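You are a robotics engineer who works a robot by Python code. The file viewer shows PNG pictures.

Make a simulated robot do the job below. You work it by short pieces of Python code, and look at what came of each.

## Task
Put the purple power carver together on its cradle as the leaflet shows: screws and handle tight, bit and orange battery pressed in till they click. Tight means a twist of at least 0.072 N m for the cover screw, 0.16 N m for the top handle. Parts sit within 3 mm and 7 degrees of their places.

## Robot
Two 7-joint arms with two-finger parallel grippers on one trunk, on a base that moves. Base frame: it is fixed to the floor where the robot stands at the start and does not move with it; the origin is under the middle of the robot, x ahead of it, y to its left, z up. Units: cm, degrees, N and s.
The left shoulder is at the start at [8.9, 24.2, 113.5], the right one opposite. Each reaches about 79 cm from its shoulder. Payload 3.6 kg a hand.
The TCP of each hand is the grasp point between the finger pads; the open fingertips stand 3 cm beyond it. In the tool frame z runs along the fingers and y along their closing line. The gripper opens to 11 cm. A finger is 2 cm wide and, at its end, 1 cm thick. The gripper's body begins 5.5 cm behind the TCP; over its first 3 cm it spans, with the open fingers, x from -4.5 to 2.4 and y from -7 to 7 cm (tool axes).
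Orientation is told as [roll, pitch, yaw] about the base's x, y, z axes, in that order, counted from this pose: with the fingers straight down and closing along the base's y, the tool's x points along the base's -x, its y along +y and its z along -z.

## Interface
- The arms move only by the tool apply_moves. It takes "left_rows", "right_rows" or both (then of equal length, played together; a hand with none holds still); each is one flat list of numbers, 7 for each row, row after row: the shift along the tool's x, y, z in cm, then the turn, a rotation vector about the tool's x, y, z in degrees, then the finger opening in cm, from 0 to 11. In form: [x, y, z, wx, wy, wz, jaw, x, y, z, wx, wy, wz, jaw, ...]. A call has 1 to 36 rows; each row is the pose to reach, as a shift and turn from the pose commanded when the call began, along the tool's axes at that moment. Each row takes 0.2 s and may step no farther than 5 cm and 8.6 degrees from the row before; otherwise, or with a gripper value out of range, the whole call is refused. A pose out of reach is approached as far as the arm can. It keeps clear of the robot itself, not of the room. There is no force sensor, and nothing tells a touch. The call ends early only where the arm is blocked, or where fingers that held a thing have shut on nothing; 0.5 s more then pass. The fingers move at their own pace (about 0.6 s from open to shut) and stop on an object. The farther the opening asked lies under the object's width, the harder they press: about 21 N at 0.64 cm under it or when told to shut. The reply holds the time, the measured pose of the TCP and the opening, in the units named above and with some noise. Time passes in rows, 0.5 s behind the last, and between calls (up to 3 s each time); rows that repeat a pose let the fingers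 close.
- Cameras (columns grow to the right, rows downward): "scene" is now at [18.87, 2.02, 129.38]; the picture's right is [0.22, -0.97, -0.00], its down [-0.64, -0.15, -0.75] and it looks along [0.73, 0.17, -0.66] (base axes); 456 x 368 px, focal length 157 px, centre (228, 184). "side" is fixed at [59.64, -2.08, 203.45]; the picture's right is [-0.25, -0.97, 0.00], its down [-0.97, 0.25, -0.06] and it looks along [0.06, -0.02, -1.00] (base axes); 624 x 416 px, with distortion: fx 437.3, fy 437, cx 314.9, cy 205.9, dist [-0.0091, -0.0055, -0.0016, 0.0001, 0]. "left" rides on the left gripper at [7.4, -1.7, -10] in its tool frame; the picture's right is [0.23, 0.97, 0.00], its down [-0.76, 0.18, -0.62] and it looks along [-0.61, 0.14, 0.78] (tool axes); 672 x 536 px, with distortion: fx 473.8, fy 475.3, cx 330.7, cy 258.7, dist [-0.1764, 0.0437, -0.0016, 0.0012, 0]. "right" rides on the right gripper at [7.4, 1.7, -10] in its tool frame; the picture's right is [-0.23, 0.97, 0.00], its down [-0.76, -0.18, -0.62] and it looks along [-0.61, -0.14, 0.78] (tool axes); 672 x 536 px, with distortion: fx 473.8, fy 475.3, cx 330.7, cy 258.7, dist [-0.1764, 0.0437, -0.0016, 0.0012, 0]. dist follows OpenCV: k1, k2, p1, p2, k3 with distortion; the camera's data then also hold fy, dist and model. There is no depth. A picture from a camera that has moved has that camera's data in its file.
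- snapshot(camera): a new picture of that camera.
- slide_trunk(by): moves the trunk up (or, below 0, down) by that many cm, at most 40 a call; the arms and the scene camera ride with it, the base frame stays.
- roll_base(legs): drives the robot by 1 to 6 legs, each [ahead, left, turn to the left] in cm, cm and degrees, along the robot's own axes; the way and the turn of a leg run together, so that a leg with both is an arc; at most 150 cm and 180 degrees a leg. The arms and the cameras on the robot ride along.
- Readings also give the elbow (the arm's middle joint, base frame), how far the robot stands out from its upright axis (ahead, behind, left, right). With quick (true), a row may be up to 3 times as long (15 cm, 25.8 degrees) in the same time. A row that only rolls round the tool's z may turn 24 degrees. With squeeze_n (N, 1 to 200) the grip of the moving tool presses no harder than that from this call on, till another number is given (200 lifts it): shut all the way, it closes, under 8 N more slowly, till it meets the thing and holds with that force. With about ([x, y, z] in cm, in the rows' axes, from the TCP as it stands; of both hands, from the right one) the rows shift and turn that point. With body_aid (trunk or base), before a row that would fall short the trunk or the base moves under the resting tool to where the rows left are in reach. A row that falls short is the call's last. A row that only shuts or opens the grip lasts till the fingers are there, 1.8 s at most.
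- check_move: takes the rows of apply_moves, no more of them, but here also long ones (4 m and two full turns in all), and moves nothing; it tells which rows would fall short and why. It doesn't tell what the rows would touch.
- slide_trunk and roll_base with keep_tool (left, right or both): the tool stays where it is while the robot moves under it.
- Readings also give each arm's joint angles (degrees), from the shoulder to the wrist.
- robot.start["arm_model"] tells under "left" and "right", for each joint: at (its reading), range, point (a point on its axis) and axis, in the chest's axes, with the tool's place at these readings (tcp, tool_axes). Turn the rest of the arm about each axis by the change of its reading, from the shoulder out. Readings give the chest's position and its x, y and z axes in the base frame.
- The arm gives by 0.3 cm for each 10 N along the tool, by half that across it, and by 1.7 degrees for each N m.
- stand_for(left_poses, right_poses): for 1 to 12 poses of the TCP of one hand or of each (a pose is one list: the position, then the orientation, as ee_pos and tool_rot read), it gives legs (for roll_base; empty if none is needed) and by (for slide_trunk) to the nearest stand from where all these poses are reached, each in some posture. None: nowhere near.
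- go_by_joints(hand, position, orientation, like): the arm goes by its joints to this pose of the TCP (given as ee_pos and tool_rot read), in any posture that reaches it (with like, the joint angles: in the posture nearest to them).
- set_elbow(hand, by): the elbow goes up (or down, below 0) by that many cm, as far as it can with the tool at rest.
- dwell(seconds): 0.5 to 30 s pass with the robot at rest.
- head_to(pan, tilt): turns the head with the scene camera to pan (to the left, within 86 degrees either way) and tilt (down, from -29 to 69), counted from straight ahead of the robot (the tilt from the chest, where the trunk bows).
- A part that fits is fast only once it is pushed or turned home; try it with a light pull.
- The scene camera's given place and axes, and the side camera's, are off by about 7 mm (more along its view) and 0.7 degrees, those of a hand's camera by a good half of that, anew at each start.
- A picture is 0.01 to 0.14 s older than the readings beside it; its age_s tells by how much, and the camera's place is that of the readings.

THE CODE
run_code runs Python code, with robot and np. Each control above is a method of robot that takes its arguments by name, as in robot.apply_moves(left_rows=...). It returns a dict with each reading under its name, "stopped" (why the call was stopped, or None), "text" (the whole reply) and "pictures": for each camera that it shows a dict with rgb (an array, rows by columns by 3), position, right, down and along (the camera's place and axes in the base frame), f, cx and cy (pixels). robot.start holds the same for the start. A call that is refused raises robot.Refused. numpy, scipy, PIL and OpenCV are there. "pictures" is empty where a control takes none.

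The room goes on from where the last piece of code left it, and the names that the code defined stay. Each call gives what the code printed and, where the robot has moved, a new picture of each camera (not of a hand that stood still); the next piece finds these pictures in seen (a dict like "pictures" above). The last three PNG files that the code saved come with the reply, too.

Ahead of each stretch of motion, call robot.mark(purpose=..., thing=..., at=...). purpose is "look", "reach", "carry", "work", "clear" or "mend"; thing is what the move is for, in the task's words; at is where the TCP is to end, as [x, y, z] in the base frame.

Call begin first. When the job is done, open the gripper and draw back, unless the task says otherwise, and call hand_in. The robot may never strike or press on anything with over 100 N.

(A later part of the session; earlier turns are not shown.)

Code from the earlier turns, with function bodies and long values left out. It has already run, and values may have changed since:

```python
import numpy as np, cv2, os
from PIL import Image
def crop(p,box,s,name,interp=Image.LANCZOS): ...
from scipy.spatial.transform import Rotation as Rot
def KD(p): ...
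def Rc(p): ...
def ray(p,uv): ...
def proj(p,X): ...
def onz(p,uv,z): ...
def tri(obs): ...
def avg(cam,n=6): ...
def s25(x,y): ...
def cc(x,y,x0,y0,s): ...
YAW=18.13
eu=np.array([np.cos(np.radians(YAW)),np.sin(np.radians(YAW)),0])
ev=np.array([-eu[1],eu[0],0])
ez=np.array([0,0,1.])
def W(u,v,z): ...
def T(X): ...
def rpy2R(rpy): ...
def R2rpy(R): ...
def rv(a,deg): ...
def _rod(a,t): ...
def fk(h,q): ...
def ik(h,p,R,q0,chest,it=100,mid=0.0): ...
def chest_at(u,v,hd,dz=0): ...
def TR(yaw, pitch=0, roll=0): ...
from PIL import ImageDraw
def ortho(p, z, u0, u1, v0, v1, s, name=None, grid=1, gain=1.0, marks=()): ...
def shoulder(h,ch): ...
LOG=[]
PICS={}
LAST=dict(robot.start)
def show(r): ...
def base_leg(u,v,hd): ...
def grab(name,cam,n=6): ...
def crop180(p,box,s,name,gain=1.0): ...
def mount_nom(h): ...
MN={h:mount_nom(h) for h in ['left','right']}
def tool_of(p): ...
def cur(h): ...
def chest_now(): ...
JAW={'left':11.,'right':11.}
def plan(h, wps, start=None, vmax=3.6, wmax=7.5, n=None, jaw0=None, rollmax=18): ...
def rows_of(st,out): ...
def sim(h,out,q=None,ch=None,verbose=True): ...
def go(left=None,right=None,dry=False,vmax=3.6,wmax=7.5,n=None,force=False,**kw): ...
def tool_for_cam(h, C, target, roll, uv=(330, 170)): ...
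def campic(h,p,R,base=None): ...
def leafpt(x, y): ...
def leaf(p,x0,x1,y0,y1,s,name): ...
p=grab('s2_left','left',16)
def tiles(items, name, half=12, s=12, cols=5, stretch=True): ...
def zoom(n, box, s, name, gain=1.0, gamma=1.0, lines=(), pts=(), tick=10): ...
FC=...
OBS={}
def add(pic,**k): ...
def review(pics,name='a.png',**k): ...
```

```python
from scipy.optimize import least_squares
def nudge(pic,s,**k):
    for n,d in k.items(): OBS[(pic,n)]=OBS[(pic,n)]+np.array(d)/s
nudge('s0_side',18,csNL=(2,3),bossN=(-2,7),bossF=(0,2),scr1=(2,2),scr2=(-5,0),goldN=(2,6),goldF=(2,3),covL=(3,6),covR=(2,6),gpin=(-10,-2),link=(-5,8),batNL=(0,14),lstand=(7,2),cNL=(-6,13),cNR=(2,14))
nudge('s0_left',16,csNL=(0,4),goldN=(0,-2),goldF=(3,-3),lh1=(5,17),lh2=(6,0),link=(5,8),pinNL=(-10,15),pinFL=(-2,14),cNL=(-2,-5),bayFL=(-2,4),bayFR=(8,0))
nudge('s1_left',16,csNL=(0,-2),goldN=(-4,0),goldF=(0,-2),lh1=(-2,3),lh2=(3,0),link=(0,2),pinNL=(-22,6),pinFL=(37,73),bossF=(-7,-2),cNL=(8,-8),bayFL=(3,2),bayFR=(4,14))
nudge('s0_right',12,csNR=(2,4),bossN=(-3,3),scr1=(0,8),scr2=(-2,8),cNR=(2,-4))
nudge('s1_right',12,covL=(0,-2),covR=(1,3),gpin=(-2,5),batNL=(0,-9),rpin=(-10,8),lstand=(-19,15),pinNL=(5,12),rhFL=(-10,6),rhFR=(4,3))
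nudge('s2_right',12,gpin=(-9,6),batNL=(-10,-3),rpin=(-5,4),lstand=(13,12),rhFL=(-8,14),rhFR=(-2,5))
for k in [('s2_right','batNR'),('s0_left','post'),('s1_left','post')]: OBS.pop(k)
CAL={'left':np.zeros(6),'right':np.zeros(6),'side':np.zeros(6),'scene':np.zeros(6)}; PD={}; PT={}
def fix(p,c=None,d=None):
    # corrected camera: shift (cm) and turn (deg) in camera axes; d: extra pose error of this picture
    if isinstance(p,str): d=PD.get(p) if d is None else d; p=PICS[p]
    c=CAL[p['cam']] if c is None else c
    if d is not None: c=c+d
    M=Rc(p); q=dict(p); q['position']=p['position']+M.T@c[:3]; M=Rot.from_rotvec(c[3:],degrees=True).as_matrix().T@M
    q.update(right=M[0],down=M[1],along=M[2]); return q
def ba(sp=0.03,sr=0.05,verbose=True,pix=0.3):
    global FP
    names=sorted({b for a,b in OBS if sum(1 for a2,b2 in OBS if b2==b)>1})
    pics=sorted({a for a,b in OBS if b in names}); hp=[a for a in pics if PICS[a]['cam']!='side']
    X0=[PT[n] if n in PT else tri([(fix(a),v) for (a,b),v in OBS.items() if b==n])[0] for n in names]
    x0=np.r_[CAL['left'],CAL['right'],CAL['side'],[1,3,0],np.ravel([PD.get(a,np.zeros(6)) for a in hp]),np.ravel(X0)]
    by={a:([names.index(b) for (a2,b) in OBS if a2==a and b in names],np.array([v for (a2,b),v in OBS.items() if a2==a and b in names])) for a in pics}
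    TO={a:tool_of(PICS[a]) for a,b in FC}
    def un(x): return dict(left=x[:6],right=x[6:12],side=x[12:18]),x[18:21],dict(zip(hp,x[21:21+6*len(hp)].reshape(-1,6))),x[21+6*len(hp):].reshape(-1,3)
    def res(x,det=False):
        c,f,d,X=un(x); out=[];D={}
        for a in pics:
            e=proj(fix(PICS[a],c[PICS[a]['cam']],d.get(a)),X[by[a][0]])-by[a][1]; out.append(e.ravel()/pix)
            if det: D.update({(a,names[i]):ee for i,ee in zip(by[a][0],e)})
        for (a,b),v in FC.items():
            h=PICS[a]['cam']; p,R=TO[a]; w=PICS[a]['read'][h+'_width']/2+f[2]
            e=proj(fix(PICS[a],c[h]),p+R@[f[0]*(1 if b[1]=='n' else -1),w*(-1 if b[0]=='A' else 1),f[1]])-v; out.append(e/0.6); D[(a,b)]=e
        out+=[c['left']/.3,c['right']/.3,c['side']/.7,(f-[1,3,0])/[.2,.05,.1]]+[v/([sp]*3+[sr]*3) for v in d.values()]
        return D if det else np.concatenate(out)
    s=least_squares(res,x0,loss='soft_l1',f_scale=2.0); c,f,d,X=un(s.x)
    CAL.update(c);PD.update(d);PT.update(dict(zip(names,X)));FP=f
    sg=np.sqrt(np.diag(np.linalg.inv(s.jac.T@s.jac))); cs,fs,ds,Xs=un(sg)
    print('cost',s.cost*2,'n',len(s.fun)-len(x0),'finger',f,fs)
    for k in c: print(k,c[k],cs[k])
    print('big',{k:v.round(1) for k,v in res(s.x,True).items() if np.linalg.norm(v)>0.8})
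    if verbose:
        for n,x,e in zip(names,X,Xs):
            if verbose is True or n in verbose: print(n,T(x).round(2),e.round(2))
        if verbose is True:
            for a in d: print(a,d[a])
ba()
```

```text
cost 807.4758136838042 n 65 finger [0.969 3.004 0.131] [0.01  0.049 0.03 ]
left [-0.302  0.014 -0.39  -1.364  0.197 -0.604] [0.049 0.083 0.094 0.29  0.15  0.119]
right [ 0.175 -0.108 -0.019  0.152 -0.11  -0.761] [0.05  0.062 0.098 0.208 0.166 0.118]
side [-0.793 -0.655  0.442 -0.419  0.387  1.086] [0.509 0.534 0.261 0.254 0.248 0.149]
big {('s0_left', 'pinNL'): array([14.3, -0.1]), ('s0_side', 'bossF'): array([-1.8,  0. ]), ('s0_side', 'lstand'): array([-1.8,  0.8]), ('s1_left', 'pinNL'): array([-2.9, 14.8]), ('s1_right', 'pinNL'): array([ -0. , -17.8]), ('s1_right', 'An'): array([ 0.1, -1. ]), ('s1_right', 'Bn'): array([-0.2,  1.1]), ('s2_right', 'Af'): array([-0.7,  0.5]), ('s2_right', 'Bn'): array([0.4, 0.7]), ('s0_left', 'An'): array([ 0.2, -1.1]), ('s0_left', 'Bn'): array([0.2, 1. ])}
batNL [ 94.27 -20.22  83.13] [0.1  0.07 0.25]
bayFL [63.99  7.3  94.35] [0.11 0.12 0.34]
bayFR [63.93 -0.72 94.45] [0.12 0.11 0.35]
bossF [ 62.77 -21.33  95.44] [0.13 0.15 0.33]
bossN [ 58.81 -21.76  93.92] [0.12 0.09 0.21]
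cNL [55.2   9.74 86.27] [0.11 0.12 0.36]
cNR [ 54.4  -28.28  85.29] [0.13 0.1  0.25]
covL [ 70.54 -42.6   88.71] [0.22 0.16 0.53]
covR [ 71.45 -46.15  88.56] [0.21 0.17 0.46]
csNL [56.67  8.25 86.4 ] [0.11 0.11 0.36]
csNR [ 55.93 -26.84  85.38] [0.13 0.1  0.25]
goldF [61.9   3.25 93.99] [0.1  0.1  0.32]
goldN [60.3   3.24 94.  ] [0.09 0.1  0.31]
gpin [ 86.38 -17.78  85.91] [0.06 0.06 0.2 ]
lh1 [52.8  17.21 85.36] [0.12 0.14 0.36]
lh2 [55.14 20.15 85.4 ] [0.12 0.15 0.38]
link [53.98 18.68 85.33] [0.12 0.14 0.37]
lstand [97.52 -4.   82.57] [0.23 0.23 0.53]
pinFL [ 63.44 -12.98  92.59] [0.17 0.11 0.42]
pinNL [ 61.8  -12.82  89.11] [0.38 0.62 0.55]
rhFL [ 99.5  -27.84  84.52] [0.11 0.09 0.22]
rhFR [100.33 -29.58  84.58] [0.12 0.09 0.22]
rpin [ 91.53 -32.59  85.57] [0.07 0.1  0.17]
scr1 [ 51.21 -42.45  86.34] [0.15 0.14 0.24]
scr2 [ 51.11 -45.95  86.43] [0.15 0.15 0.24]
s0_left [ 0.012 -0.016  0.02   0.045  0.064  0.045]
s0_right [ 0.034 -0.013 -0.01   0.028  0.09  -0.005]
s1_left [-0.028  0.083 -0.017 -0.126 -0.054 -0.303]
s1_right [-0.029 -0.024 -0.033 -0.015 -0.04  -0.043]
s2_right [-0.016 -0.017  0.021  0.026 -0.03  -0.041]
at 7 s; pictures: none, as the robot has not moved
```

```python
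OBS[('s1_right','pinFL')]=OBS.pop(('s1_right','pinNL')); PT.clear(); PD.clear()
for k in CAL: CAL[k]=np.zeros(6)
ba()
```

```text
cost 33.09112147965044 n 65 finger [0.955 2.997 0.069] [0.009 0.049 0.027]
left [-0.192  0.294 -0.195 -0.23  -0.178 -0.312] [0.039 0.044 0.085 0.112 0.116 0.099]
right [ 0.128 -0.275  0.151 -0.42   0.021 -0.394] [0.041 0.048 0.091 0.146 0.136 0.09 ]
side [ 0.168 -0.014  0.819  0.024 -0.004  0.31 ] [0.421 0.468 0.227 0.222 0.207 0.093]
big {}
batNL [ 94.19 -20.13  83.71] [0.08 0.06 0.17]
bayFL [63.67  6.98 93.56] [0.09 0.08 0.17]
bayFR [63.56 -1.07 93.68] [0.09 0.07 0.18]
bossF [ 62.62 -22.02  94.1 ] [0.11 0.06 0.23]
bossN [ 58.84 -22.01  94.27] [0.11 0.07 0.18]
cNL [54.79  9.48 85.48] [0.08 0.08 0.18]
cNR [ 54.67 -28.52  85.47] [0.11 0.08 0.21]
covL [ 71.23 -42.94  86.98] [0.19 0.14 0.46]
covR [ 72.12 -46.58  86.91] [0.18 0.15 0.39]
csNL [56.26  7.98 85.56] [0.08 0.08 0.18]
csNR [ 56.15 -27.08  85.63] [0.11 0.08 0.21]
goldF [61.56  2.94 93.23] [0.08 0.07 0.16]
goldN [59.95  2.95 93.27] [0.07 0.07 0.16]
gpin [ 86.45 -17.7   86.35] [0.06 0.05 0.14]
lh1 [52.41 17.   84.59] [0.09 0.1  0.2 ]
lh2 [54.81 19.94 84.54] [0.09 0.11 0.2 ]
link [53.59 18.44 84.57] [0.08 0.1  0.19]
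lstand [96.91 -4.51 83.92] [0.14 0.12 0.3 ]
pinFL [ 62.99 -13.42  91.76] [0.05 0.06 0.15]
pinNL [ 58.48 -13.42  91.84] [0.09 0.06 0.19]
rhFL [ 99.38 -27.7   85.  ] [0.09 0.07 0.16]
rhFR [100.2  -29.42  85.05] [0.09 0.07 0.16]
rpin [ 91.54 -32.38  85.9 ] [0.07 0.07 0.13]
scr1 [ 51.64 -42.83  86.17] [0.12 0.11 0.21]
scr2 [ 51.55 -46.38  86.22] [0.12 0.12 0.21]
s0_left [-0.011 -0.009  0.005  0.023 -0.029 -0.016]
s0_right [ 0.001 -0.    -0.     0.001  0.002  0.002]
s1_left [ 0.013  0.013 -0.003 -0.031  0.027  0.018]
s1_right [ 0.    -0.003  0.002 -0.004 -0.01   0.03 ]
s2_right [ 0.002  0.01   0.002 -0.013  0.01  -0.037]
at 7 s; pictures: none, as the robot has not moved
```

```python
def multi(ims,name,cols=None):
    cols=cols or len(ims); a=[np.array(i) for i in ims]; H=max(x.shape[0] for x in a); Wd=max(x.shape[1] for x in a)
    a=[np.pad(x,((0,H-x.shape[0]+4),(0,Wd-x.shape[1]+4),(0,0))) for x in a]
    while len(a)%cols: a.append(a[0]*0)
    Image.fromarray(np.vstack([np.hstack(a[i:i+cols]) for i in range(0,len(a),cols)])).save(name)
multi([ortho(fix(n),84.8,83,89.5,-20,-13.5,120) for n in ['s1_right','s2_right']],'a.png')
multi([ortho(fix(n),91.6,57,64.5,-19.5,-12,100) for n in ['s0_left','s1_left']],'b.png')
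multi([zoom('s1_left',(20,0,220,110),7,None),zoom('s0_right',(410,250,610,360),7,None)],'c.png',1)
```

```text
at 7 s; pictures: a.png, b.png, c.png
```

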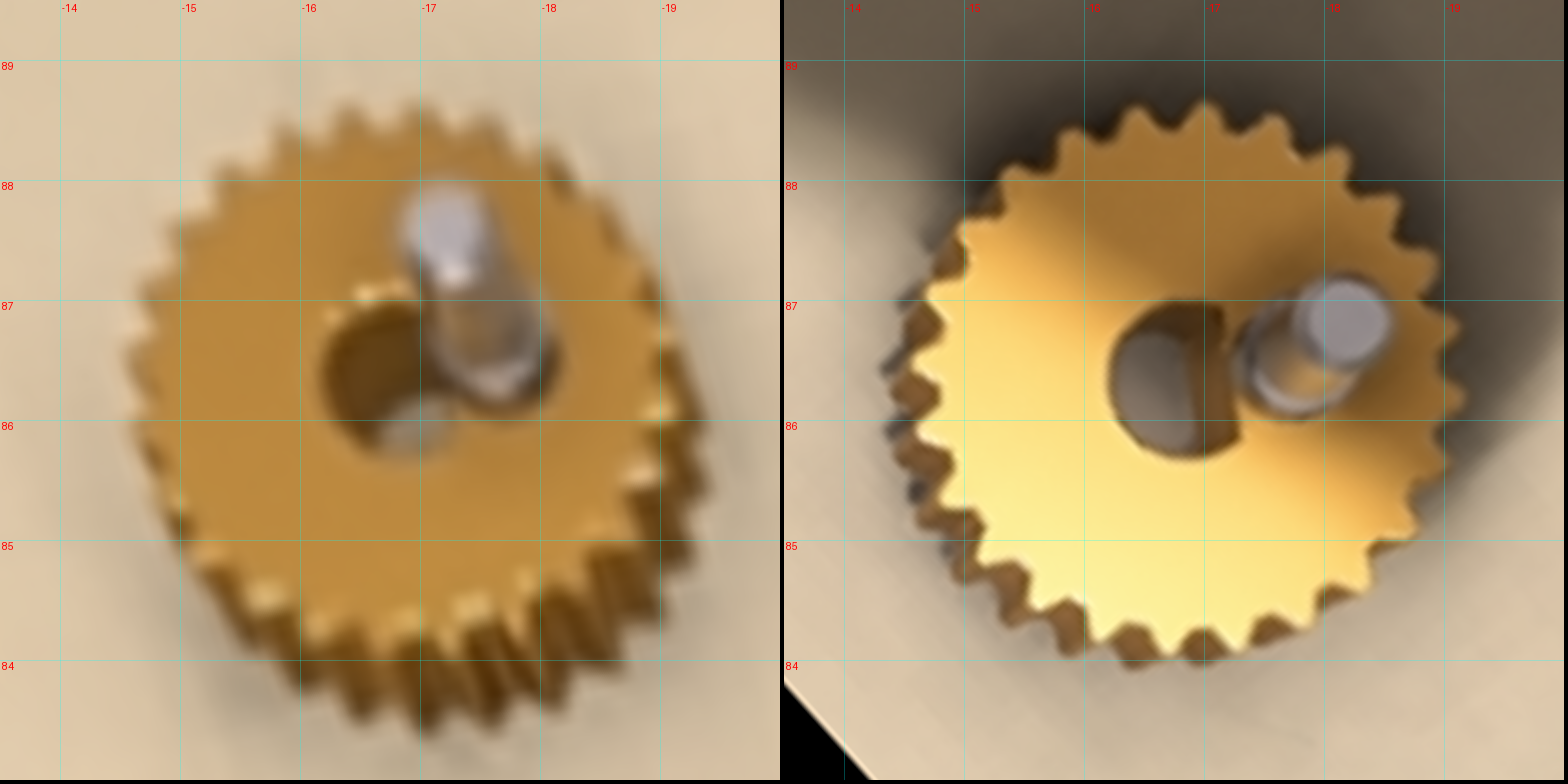

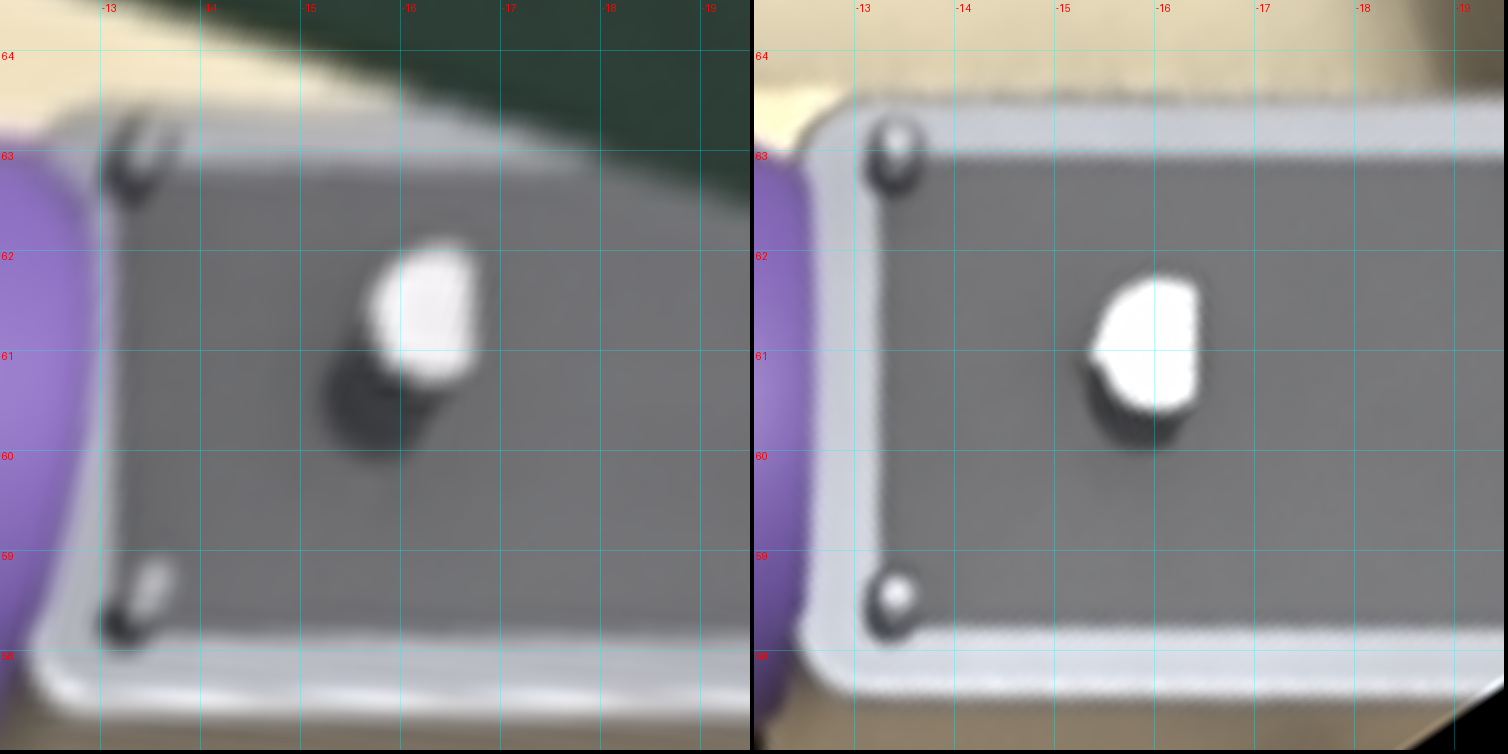

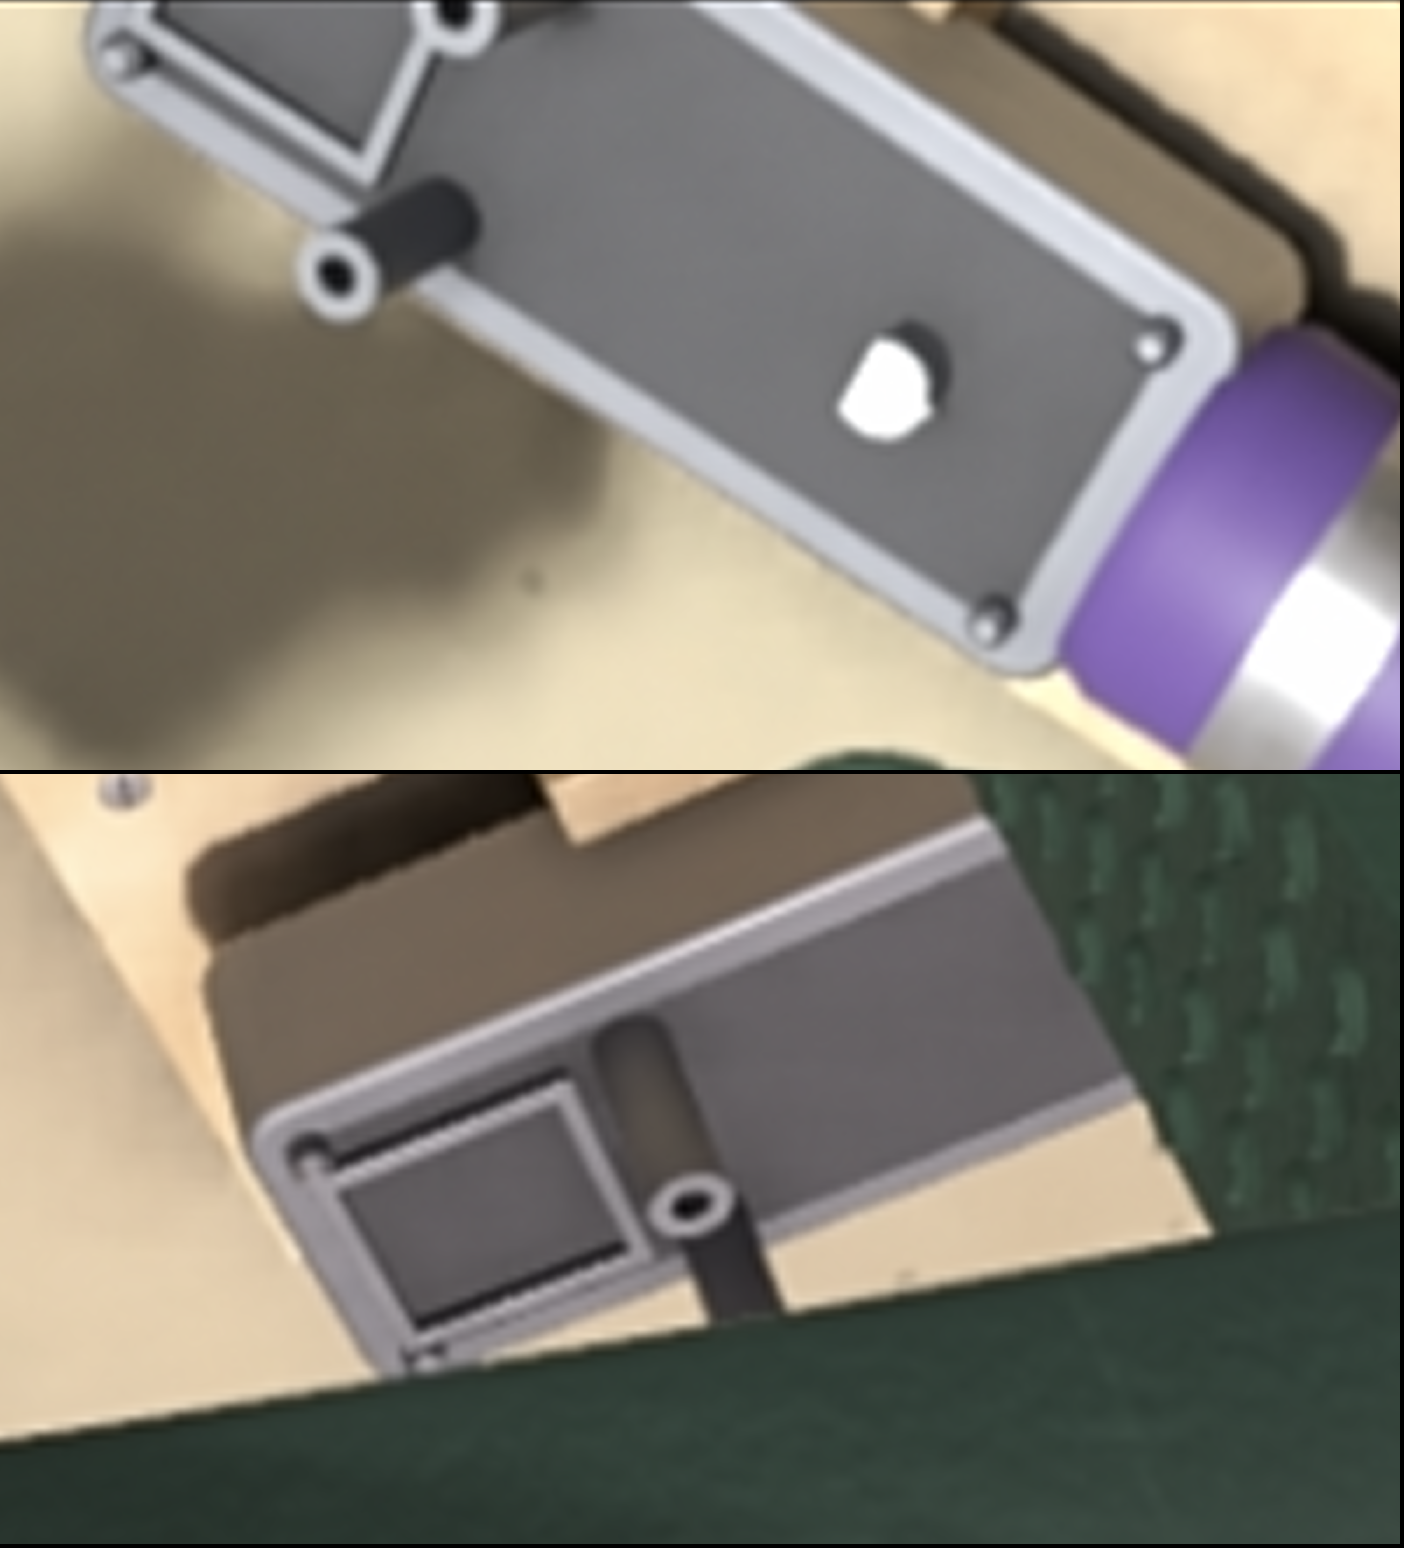

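```python
grab('s2_side','side',4);grab('s2_scene','scene',4)
p,R=cur('right')
def circ(c,r,n=40,R=None):
    a=np.linspace(0,2*np.pi,n); X=np.stack([np.cos(a),np.sin(a),0*a],1)*r
    return np.array(c)+(X if R is None else X@R.T)
a=zoom('s2_side',(170,80,280,200),7,None,lines=[circ(p+ez*z,r) for z,r in [(10,7.5),(10,10)]])
b=zoom('s2_scene',(250,100,360,220),7,None,lines=[circ(p+ez*z,r) for z,r in [(10,7.5),(10,10)]])
multi([a,b],'a.png')
print(T(onz(fix('s0_side'),s25(399,325),109.1)),T(onz(fix('s0_side'),s25(553,497),83.9)))
```

```text
[ 93.131  -4.407 109.1  ] [77.834 -4.198 83.9  ]
at 7 s; pictures: a.png
```

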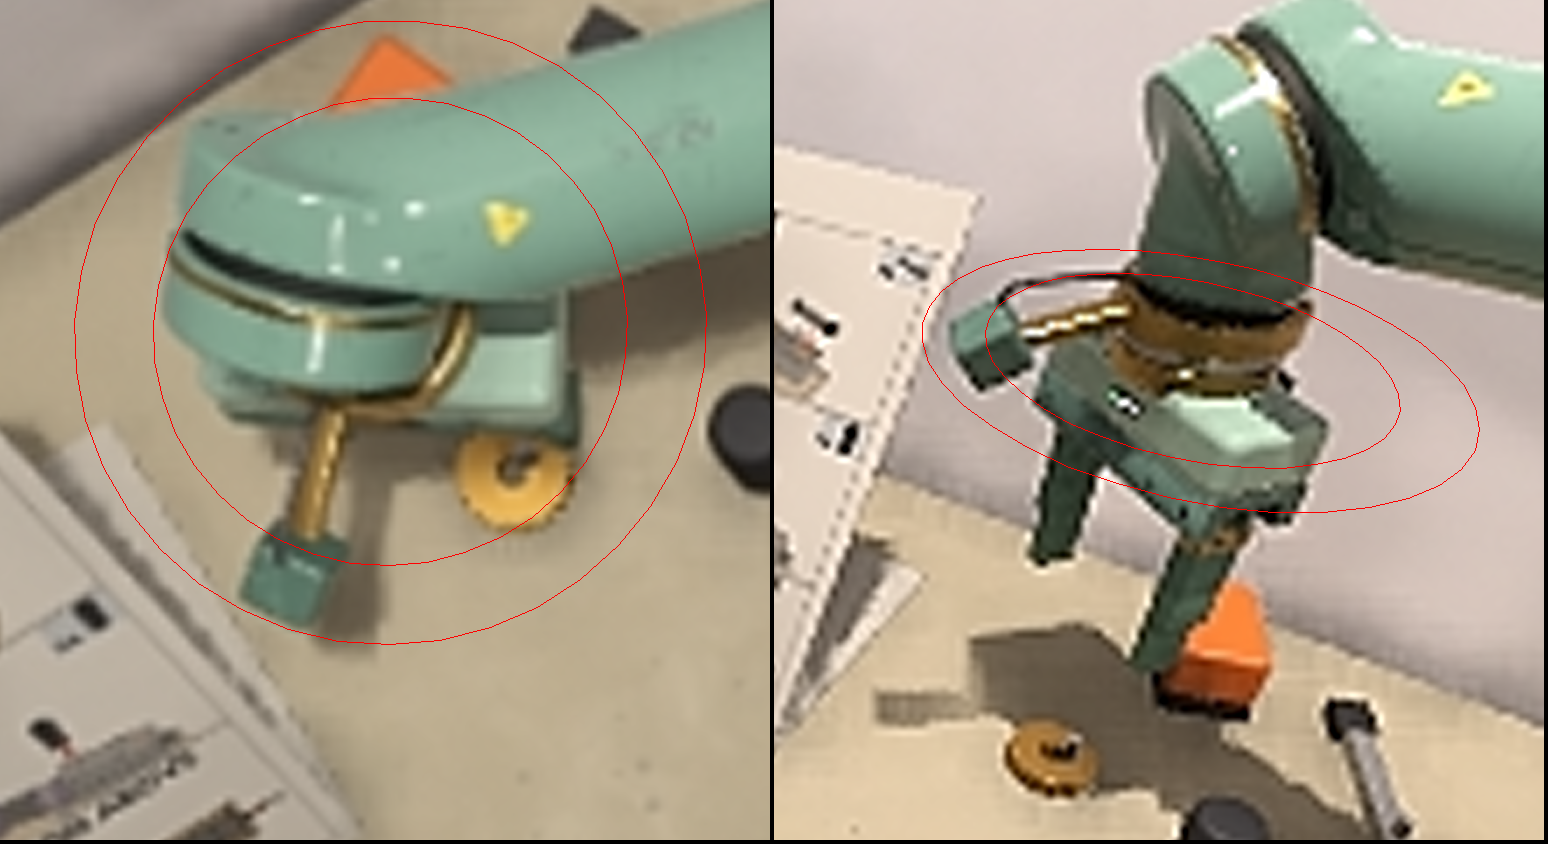

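```python
pr=W(86.33,-16.87,88.2)
robot.mark(purpose='reach',thing='gear',at=list(pr))
r=go(left=[(W(53.6,18.45,94),TR(50.8),4.5)],right=[(pr+5*ez,TR(-80),6.4),(pr,TR(-86.2),6.2)])
for c in ['left','right']: grab('s3_'+c,c,8)
multi([ortho(fix('s3_right'),84.8,83,89.5,-20,-13.5,110),ortho(fix('s3_left'),84.4,50.5,57,15.2,21.7,110)],'a.png')
print(T(cur('right')[0]),T(cur('left')[0]))
```

```text
t 9.7 stopped: None
  left uvz [53.61 18.58 93.92] rpy [ 0.2  0.  50.7] w 4.49 q [ 103.   69.  -93.  112. -124.  107. -145.] elb [ 25.  25. 114.]
  right uvz [ 86.3  -17.    88.42] rpy [  0.   -0.3 -86.2] w 6.31 q [ 101.   17. -102.   66. -114.   95.  -49.] elb [ 75. -43. 113.]
  chest [ 32.96 -29.31 113.78] base [ 26.36 -32.33] 24.6
   {"left joints allow a turn about the tool's z of": [30.0, -340.0], "right joints allow a turn about the tool's z of": [240.0, -120.0]}
[ 86.444 -16.929  88.31 ] [53.532 18.426 93.944]
at 10 s; pictures: scene, right, left, side, a.png
```

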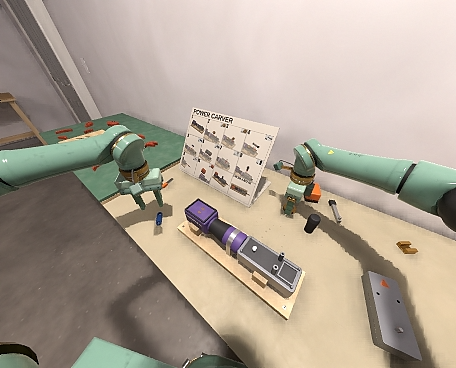

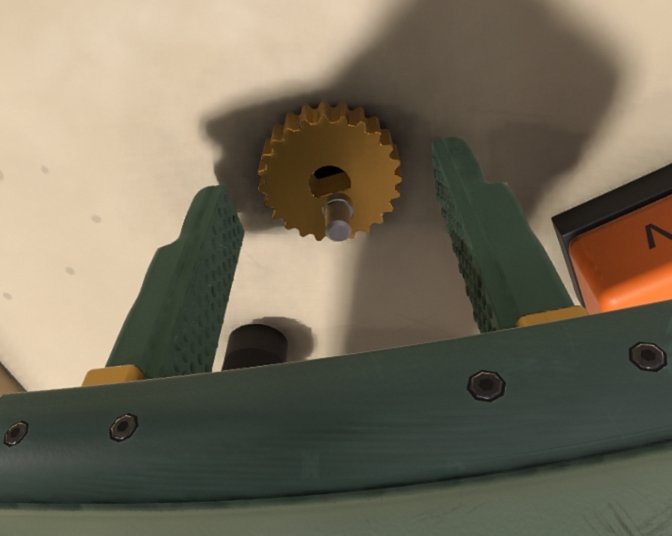

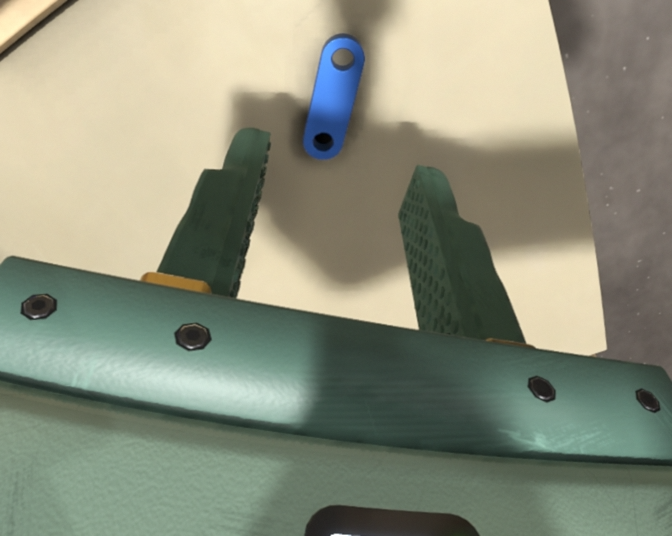

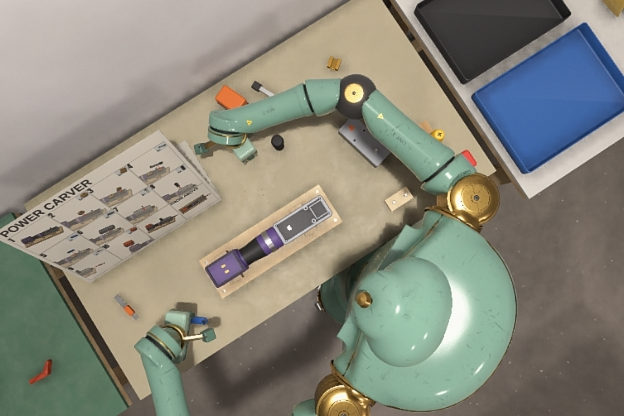

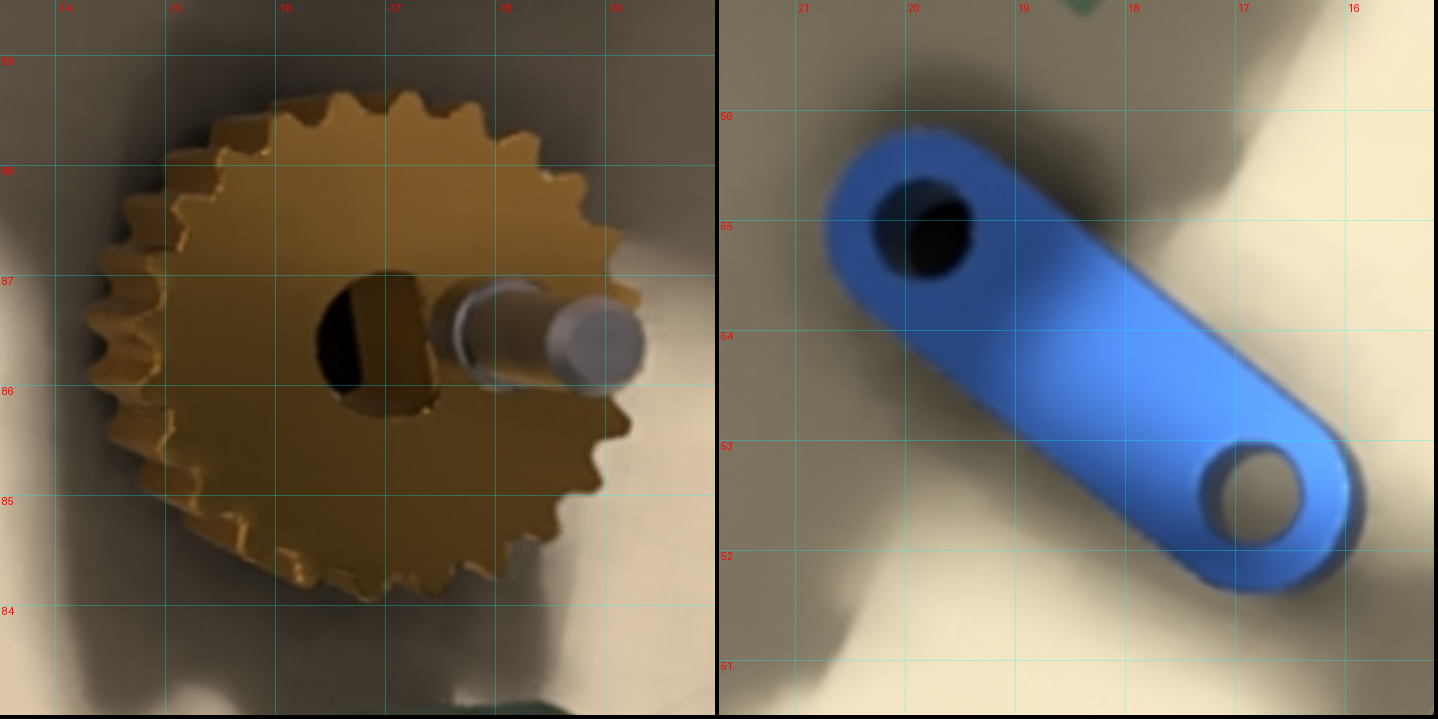

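```python
def addo(pic,z,**k):
    q=fix(pic)
    for n,uv in k.items(): OBS[(pic,n)]=proj(q,W(uv[0],uv[1],z))
def oc(x,y,u1,v1,s,off=0): return (u1-y/s,v1-(x-off)/s)
o=lambda x,y:oc(x,y,89.5,-13.5,120)
addo('s1_right',84.8,gc=o(401,381))
o=lambda x,y:oc(x,y,89.5,-13.5,120,784)
addo('s2_right',84.8,gc=o(1188,379),gt0=o(1205,102),gt2=o(1346,150),gt8=o(1414,534),gt9=o(1368,590))
o=lambda x,y:oc(x,y,89.5,-13.5,110)
addo('s3_right',84.8,gc=o(390,344),gt0=o(407,91),gt2=o(534,134),gt8=o(599,487),gt9=o(556,539),gpin=o(600,347))
o=lambda x,y:oc(x,y,57,21.7,110,719)
addo('s3_left',84.4,lh1=o(1252,493),lh2=o(923,229),link=o(1087.5,361))
FC.update({('s3_right','An'):(224.8,183.3),('s3_right','Af'):(244,231),('s3_right','Bn'):(430.5,141),('s3_left','An'):(270,132),('s3_left','Bn'):(417.5,164.5),('s3_left','Bf'):(398,214.5)})
tiles([(k[0],v,k[1]) for k,v in FC.items() if k[0][:2]=='s3'],'a.png',cols=6,half=10)
ba()
for n,p in PICS.items():
    h=p['cam']
    if h in MN: Rt=rpy2R(p['read'][h+'_tool_rot']); print(n,Rt.T@(p['position']-p['read'][h+'_ee_pos']),Rot.from_matrix(MN[h][1].T@Rc(p)@Rt).as_rotvec(degrees=True))
```

```text
cost 63.23689275079206 n 92 finger [0.959 2.997 0.082] [0.007 0.049 0.015]
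left [-0.144  0.27  -0.208 -0.314 -0.348 -0.396] [0.025 0.04  0.065 0.09  0.078 0.08 ]
right [ 0.149 -0.304  0.092 -0.583 -0.064 -0.389] [0.038 0.044 0.064 0.124 0.127 0.083]
side [0.051 0.101 0.863 0.124 0.072 0.315] [0.414 0.454 0.197 0.213 0.204 0.088]
big {('s1_right', 'Bf'): array([ 0.1, -0.8]), ('s3_right', 'An'): array([-0.9,  0.1]), ('s3_right', 'Af'): array([-0.2,  0.8]), ('s3_right', 'Bn'): array([0.8, 0.2]), ('s3_left', 'Bn'): array([-1.1, -0.2]), ('s3_left', 'Bf'): array([-0.3, -0.9])}
batNL [ 94.21 -20.2   83.85] [0.06 0.06 0.13]
bayFL [63.72  6.86 93.63] [0.07 0.07 0.15]
bayFR [63.58 -1.18 93.8 ] [0.08 0.05 0.16]
bossF [ 62.65 -22.1   94.23] [0.11 0.06 0.22]
bossN [ 58.89 -22.06  94.33] [0.1  0.06 0.16]
cNL [54.86  9.34 85.53] [0.05 0.06 0.17]
cNR [ 54.73 -28.59  85.53] [0.1  0.07 0.19]
covL [ 71.3  -43.03  86.88] [0.18 0.13 0.45]
covR [ 72.18 -46.68  86.85] [0.17 0.14 0.38]
csNL [56.34  7.85 85.62] [0.05 0.06 0.17]
csNR [ 56.21 -27.15  85.7 ] [0.1  0.07 0.19]
gc [ 86.36 -16.92  84.95] [0.03 0.05 0.11]
goldF [61.61  2.83 93.31] [0.06 0.05 0.14]
goldN [59.99  2.83 93.35] [0.06 0.05 0.14]
gpin [ 86.49 -17.76  86.43] [0.03 0.05 0.1 ]
gt0 [ 88.64 -17.04  85.02] [0.04 0.05 0.12]
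gt2 [ 88.26 -18.22  84.96] [0.04 0.06 0.12]
gt8 [ 85.07 -18.79  84.98] [0.03 0.06 0.11]
gt9 [ 84.61 -18.4   84.98] [0.03 0.06 0.11]
lh1 [52.5  16.82 84.63] [0.04 0.06 0.16]
lh2 [54.89 19.8  84.56] [0.04 0.08 0.18]
link [53.7  18.32 84.55] [0.04 0.07 0.17]
lstand [96.86 -4.63 84.12] [0.12 0.09 0.24]
pinFL [ 63.01 -13.52  91.92] [0.04 0.04 0.12]
pinNL [ 58.5  -13.51  92.01] [0.08 0.04 0.17]
rhFL [ 99.39 -27.76  85.15] [0.08 0.07 0.12]
rhFR [100.21 -29.49  85.21] [0.08 0.07 0.12]
rpin [ 91.55 -32.44  86.05] [0.05 0.07 0.1 ]
scr1 [ 51.68 -42.92  86.25] [0.11 0.1  0.19]
scr2 [ 51.59 -46.46  86.32] [0.11 0.11 0.19]
s0_left [-0.012  0.002  0.013 -0.01  -0.031 -0.011]
s0_right [0.004 0.001 0.002 0.    0.01  0.003]
s1_left [ 0.006  0.002 -0.008  0.002  0.013  0.001]
s1_right [-0.005 -0.008  0.002  0.013 -0.02   0.021]
s2_right [-0.002  0.058  0.015 -0.066  0.004 -0.033]
s3_left [ 0.018  0.011  0.006 -0.011  0.015  0.009]
s3_right [-0.024 -0.024 -0.011  0.02  -0.019  0.003]
s0_left [  7.361  -1.622 -10.102] [-0.003  0.015 -0.028]
s0_right [  7.338   1.562 -10.09 ] [ 0.032  0.052 -0.023]
s1_left [  7.209  -1.713 -10.042] [ 0.003 -0.015  0.028]
s1_right [  7.235   1.537 -10.1  ] [-0.032 -0.052  0.023]
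s2_left [  7.331  -1.705 -10.207] [ 0.033  0.009 -0.055]
s2_right [  7.294   1.642 -10.024] [-0.025  0.004 -0.062]
s3_left [  7.45   -1.664 -10.106] [-0.159 -0.044 -0.078]
s3_right [ 7.349  1.725 -9.979] [-0.065  0.037 -0.083]
at 10 s; pictures: a.png
```

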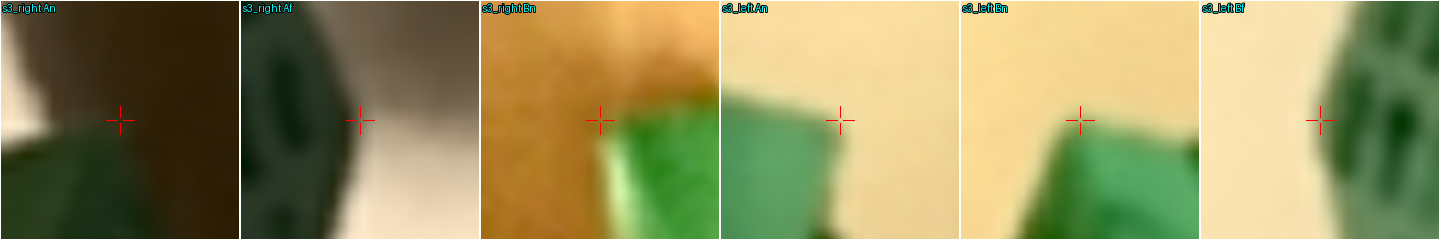

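```python
for h,sg in [('right',1),('left',-1)]:
    r_=np.array([-sg*.2265,.974,0]); r_/=np.linalg.norm(r_); a_=np.array([-.6073,-sg*.1412,.7818]); a_-=r_*(a_@r_); a_/=np.linalg.norm(a_)
    MN[h]=(np.array([7.36,sg*1.70,-10.03]),np.array([r_,np.cross(a_,r_),a_]))
for k,d in {('s3_right','An'):(-10,0),('s3_right','Af'):(1,6),('s3_right','Bn'):(-3,0),('s3_left','An'):(5,-5),('s3_left','Bn'):(-14,-4)}.items(): FC[k]=tuple(np.array(FC[k])+np.array(d)/12)
ba(sp=0.02,sr=0.03)
print(T(cur('right')[0]),T(cur('left')[0]))
```

```text
cost 54.05845309040464 n 92 finger [0.963 3.001 0.087] [0.007 0.049 0.014]
left [-0.123  0.406 -0.213 -0.207 -0.345 -0.343] [0.019 0.037 0.062 0.07  0.055 0.074]
right [-0.042 -0.144  0.091 -0.389  0.171 -0.337] [0.031 0.039 0.06  0.094 0.1   0.079]
side [-0.015 -0.265  0.884 -0.071  0.097  0.352] [0.404 0.446 0.173 0.21  0.198 0.08 ]
big {('s3_right', 'Bn'): array([1.1, 0.2]), ('s3_left', 'Bf'): array([-0.4, -0.9])}
batNL [ 94.09 -20.2   83.98] [0.05 0.04 0.12]
bayFL [63.74  6.9  93.65] [0.07 0.06 0.14]
bayFR [63.61 -1.14 93.8 ] [0.07 0.05 0.15]
bossF [ 62.66 -22.08  94.24] [0.11 0.05 0.21]
bossN [ 58.9  -22.08  94.37] [0.1  0.05 0.14]
cNL [54.88  9.39 85.56] [0.05 0.06 0.16]
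cNR [ 54.7  -28.57  85.58] [0.1  0.06 0.17]
covL [ 71.22 -42.91  87.29] [0.17 0.12 0.43]
covR [ 72.13 -46.54  87.17] [0.16 0.13 0.37]
csNL [56.35  7.9  85.65] [0.05 0.05 0.15]
csNR [ 56.18 -27.13  85.74] [0.1  0.06 0.17]
gc [ 86.26 -16.94  85.12] [0.02 0.04 0.09]
goldF [61.63  2.87 93.33] [0.06 0.05 0.13]
goldN [60.01  2.88 93.37] [0.05 0.05 0.13]
gpin [ 86.38 -17.78  86.59] [0.02 0.04 0.08]
gt0 [ 88.52 -17.05  85.22] [0.03 0.04 0.11]
gt2 [ 88.14 -18.23  85.14] [0.03 0.05 0.1 ]
gt8 [ 84.98 -18.8   85.14] [0.02 0.05 0.09]
gt9 [ 84.52 -18.42  85.14] [0.02 0.05 0.09]
lh1 [52.51 16.89 84.65] [0.03 0.05 0.14]
lh2 [54.92 19.87 84.57] [0.03 0.07 0.17]
link [53.72 18.38 84.58] [0.03 0.06 0.15]
lstand [96.77 -4.66 84.23] [0.1  0.08 0.22]
pinFL [ 63.04 -13.49  91.9 ] [0.03 0.04 0.11]
pinNL [ 58.52 -13.47  92.  ] [0.08 0.04 0.16]
rhFL [ 99.26 -27.73  85.24] [0.07 0.05 0.1 ]
rhFR [100.07 -29.45  85.29] [0.07 0.06 0.1 ]
rpin [ 91.46 -32.4   86.11] [0.05 0.06 0.09]
scr1 [ 51.65 -42.87  86.28] [0.11 0.09 0.17]
scr2 [ 51.56 -46.41  86.33] [0.11 0.1  0.17]
s0_left [-0.006 -0.001  0.005  0.    -0.013 -0.008]
s0_right [ 0.006 -0.001 -0.     0.003  0.012 -0.   ]
s1_left [ 0.004  0.002 -0.004 -0.004  0.007  0.008]
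s1_right [-0.001 -0.005  0.001  0.007 -0.008  0.018]
s2_right [-0.005  0.018  0.002 -0.021  0.001 -0.021]
s3_left [ 0.006 -0.002  0.001  0.001  0.004  0.003]
s3_right [-0.    -0.01  -0.005  0.008 -0.001  0.001]
[ 86.302 -17.004  88.369] [53.555 18.515 93.993]
at 10 s; pictures: none, as the robot has not moved
```

```python
def grip(h,w,**kw):
    r=robot.apply_moves(**{h+'_rows':[0,0,0,0,0,0,w]},**kw); JAW[h]=w; show(r); return r
def go_grip(h,wps,w,vmax=3.6,n=None,**kw):
    st,out=plan(h,wps,vmax=vmax,n=n); out=out+[(out[-1][0],out[-1][1],w)]
    rows=rows_of(st,out); c=robot.check_move(**{h+'_rows':rows})['text']
    if 'would fall short' in c: raise RuntimeError(c)
    r=robot.apply_moves(**{h+'_rows':rows},**kw); JAW[h]=w; show(r); return r
pr=W(86.26,-16.94,87.27)
robot.mark(purpose='reach',thing='gear',at=list(pr))
r=go_grip('right',[(pr,TR(-86.2))],0)
grab('s4_right','right',8)
p,R=cur('right');print(T(p),R2rpy(rv(ez,-YAW)@R))
multi([ortho(fix('s4_right'),85.1,83,89.5,-20,-13.5,130,gain=1.4)],'a.png')
```

```text
t 11.4 stopped: None
  left uvz [53.64 18.55 93.95] rpy [ 0.2  0.  50.6] w 4.49 q [ 103.   69.  -93.  112. -124.  107. -145.] elb [ 25.  24. 114.]
  right uvz [ 86.1  -16.92  87.3 ] rpy [  0.    0.4 -86.3] w 4.46 q [ 100.   17. -102.   66. -114.   93.  -48.] elb [ 75. -43. 112.]
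  chest [ 32.95 -29.32 113.78] base [ 26.36 -32.33] 24.6
   {"right joints allow a turn about the tool's z of": [240.0, -120.0]}
[ 86.19  -17.001  87.226] [ -0.062   0.441 -86.291]
at 11 s; pictures: scene, right, side, a.png
```

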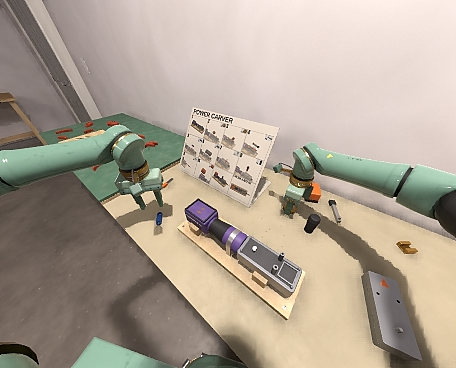

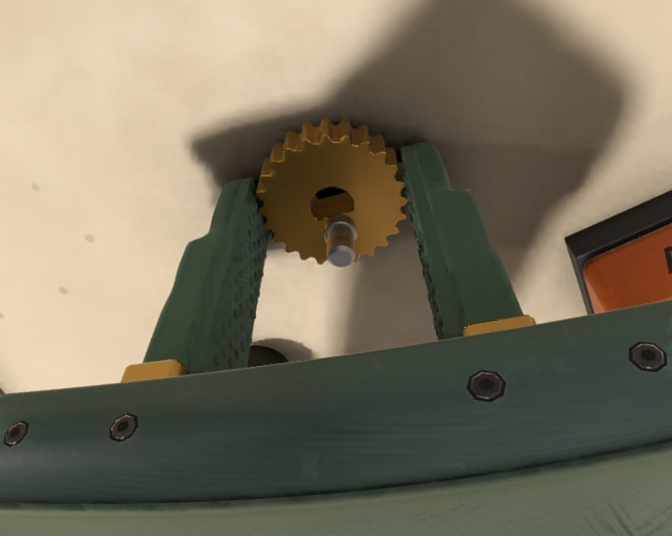

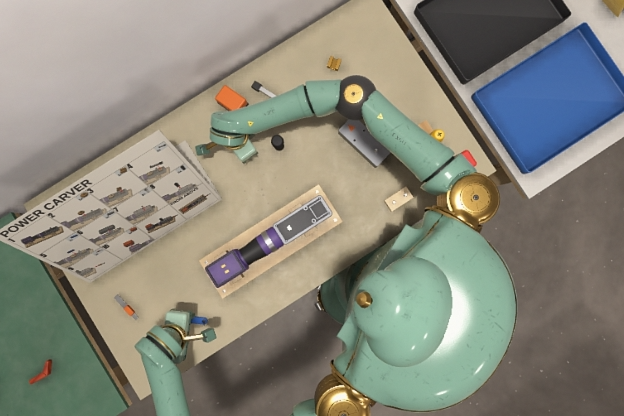

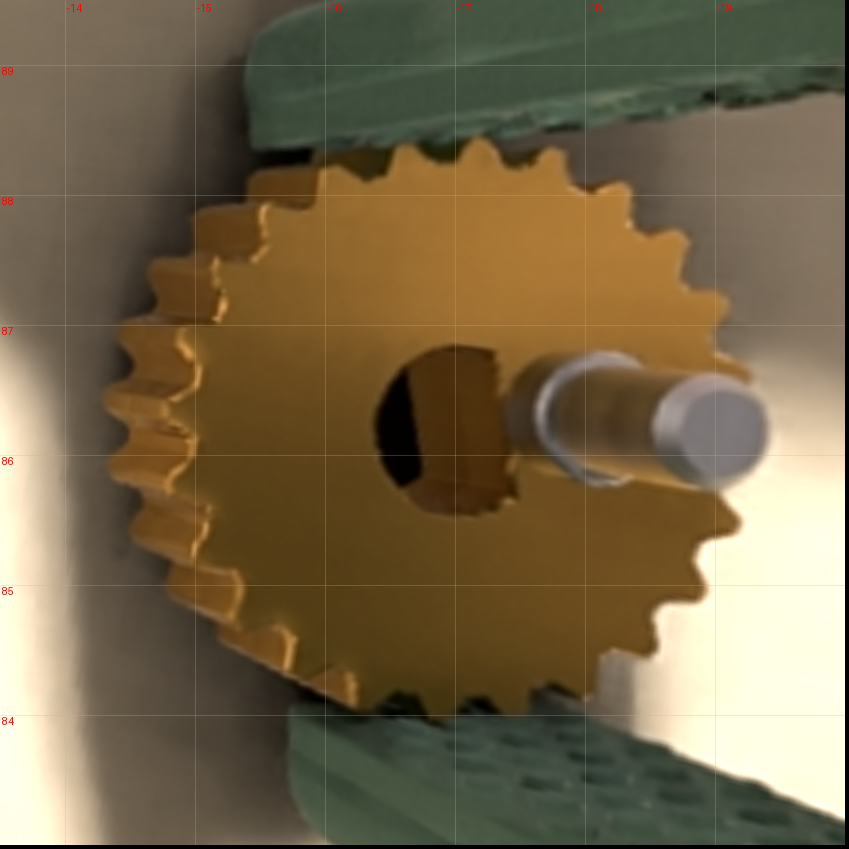

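```python
CMD={h:cur(h) for h in MN}
CMD['right']=(CMD['right'][0],rv(ev,-0.2)@CMD['right'][1])
def blend(h,gp=0.35,gr=0.2):
    p,R=cur(h); pc,Rk=CMD[h]; w=Rot.from_matrix(R@Rk.T).as_rotvec()
    print('  meas',h,T(p).round(2),R2rpy(rv(ez,-YAW)@R).round(2),'meas-cmd',T(p-pc).round(2),T(np.degrees(w)).round(2))
    CMD[h]=(pc+gp*(p-pc),Rot.from_rotvec(gr*w).as_matrix()@Rk)
def show(r,hs=('left','right')):
    LAST.update({k:v for k,v in r.items() if k not in('pictures',)}); LOG.append({k:v for k,v in r.items() if k!='pictures'})
    print('t',r.get('t'),'stopped:',r['stopped'],'chest',T(r['chest position']).round(1))
    for h in hs: print(' ',h,'w',r[h+'_width'],'q',np.round(r[h+'_joint angles']),'elb',T(r[h+'_elbow']).round(0))
    extra={k:v for k,v in r.items() if k not in robot.start}
    if extra: print('  ',extra)
def play(outs,free=True,force=False,dry=False,**kw):
    args={h+'_rows':rows_of(CMD[h],o) for h,o in outs.items()}; N=len(next(iter(outs.values())))
    if N>36: raise RuntimeError('too many rows %d'%N)
    c=robot.check_move(**args)['text']
    if dry:
        print(N,'rows;',c)
        for h in outs: sim(h,outs[h])
        return
    if 'would fall short' in c and not force: raise RuntimeError('not moved: '+c)
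    r=robot.apply_moves(**args,**kw); show(r,list(outs))
    for h,o in outs.items():
        JAW[h]=o[-1][2]; CMD[h]=(o[-1][0],o[-1][1])
        if r['stopped']: print(r['text']); blend(h,1,1)
        elif free: blend(h)
        else: blend(h,0,0)
    return r
def go(left=None,right=None,vmax=3.6,wmax=7.5,n=None,then=None,first=None,**kw):
    hs={h:w for h,w in dict(left=left,right=right).items() if w}
    j0={h:(first or {}).get(h,JAW[h]) for h in hs}
    pl={h:plan(h,w,start=CMD[h],vmax=vmax,wmax=wmax,n=n,jaw0=j0[h])[1] for h,w in hs.items()}
    N=max(len(v) for v in pl.values())
    pl={h:plan(h,hs[h],start=CMD[h],vmax=vmax,wmax=wmax,n=N,jaw0=j0[h])[1] for h in pl}
    if then: pl={h:o+[(o[-1][0],o[-1][1],then.get(h,o[-1][2]))] for h,o in pl.items()}
    if first: pl={h:[(CMD[h][0],CMD[h][1],j0[h])]+o for h,o in pl.items()}
    return play(pl,**kw)
pr=W(60.78,-16.9,100.5)
robot.mark(purpose='carry',thing='gear',at=list(W(60.78,-16,94.8)))
r=go(right=[(W(85.5,-16.9,92),TR(-86.5)),(W(76,-16.9,99.5),TR(-90)),(pr,TR(-93.7))])
grab('s5_right','right',8)
zoom('s5_right',(120,20,560,340),3.4,'a.png')
```

```text
t 13.3 stopped: stopped in row 8 (right hand): the held thing left the tool; the commanded pose is now the measured one chest [ 32.9 -29.3 113.9]
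  right w 0.03 q [ 113.   21.  -94.  100. -114.  108.  -20.] elb [ 75. -45. 119.]
   {"right joints allow a turn about the tool's z of": [220.0, -150.0], 'stopped in row 8 (right hand)': 'the held thing left the tool; the commanded pose is now the measured one'}
t: 13.3
left_ee_pos: [45.17, 34.31, 93.95]
left_tool_rot: [0.2, 0.0, 68.7]
left_width: 4.49
left_joint angles: [103.3, 69.0, -93.3, 112.3, -124.2, 107.5, -145.3]
left_elbow: [16.43, 31.02, 114.0]
right_ee_pos: [73.04, 6.02, 100.05]
right_tool_rot: [-0.1, -0.2, -72.8]
right_width: 0.03
right_joint angles: [112.8, 20.8, -93.6, 100.1, -113.6, 107.8, -19.8]
right_elbow: [85.37, -19.85, 119.31]
right joints allow a turn about the tool's z of: [220.0, -150.0]
trunk travel left (down, up): [-25.1, 51.2]
robot x, y, heading: [35.11, -22.53, 42.7]
stands out: [54.2, 29.8, 59.0, 38.2]
chest position: [40.34, -17.58, 113.89]
chest axes: [[0.7176, 0.6686, -0.1949], [-0.6818, 0.7316, -0.0002], [0.1425, 0.1331, 0.9808]]
head pan, tilt: [12.9, 41.2]
stopped in row 8 (right hand): the held thing left the tool; the commanded pose is now the measured one
  meas right [ 71.21 -17.06 100.12] [ -0.15  -0.19 -91.12] meas-cmd [10.43 -0.16 -0.38] [-0.18  0.16  2.58]
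at 13 s; pictures: scene, right, side, a.png
```

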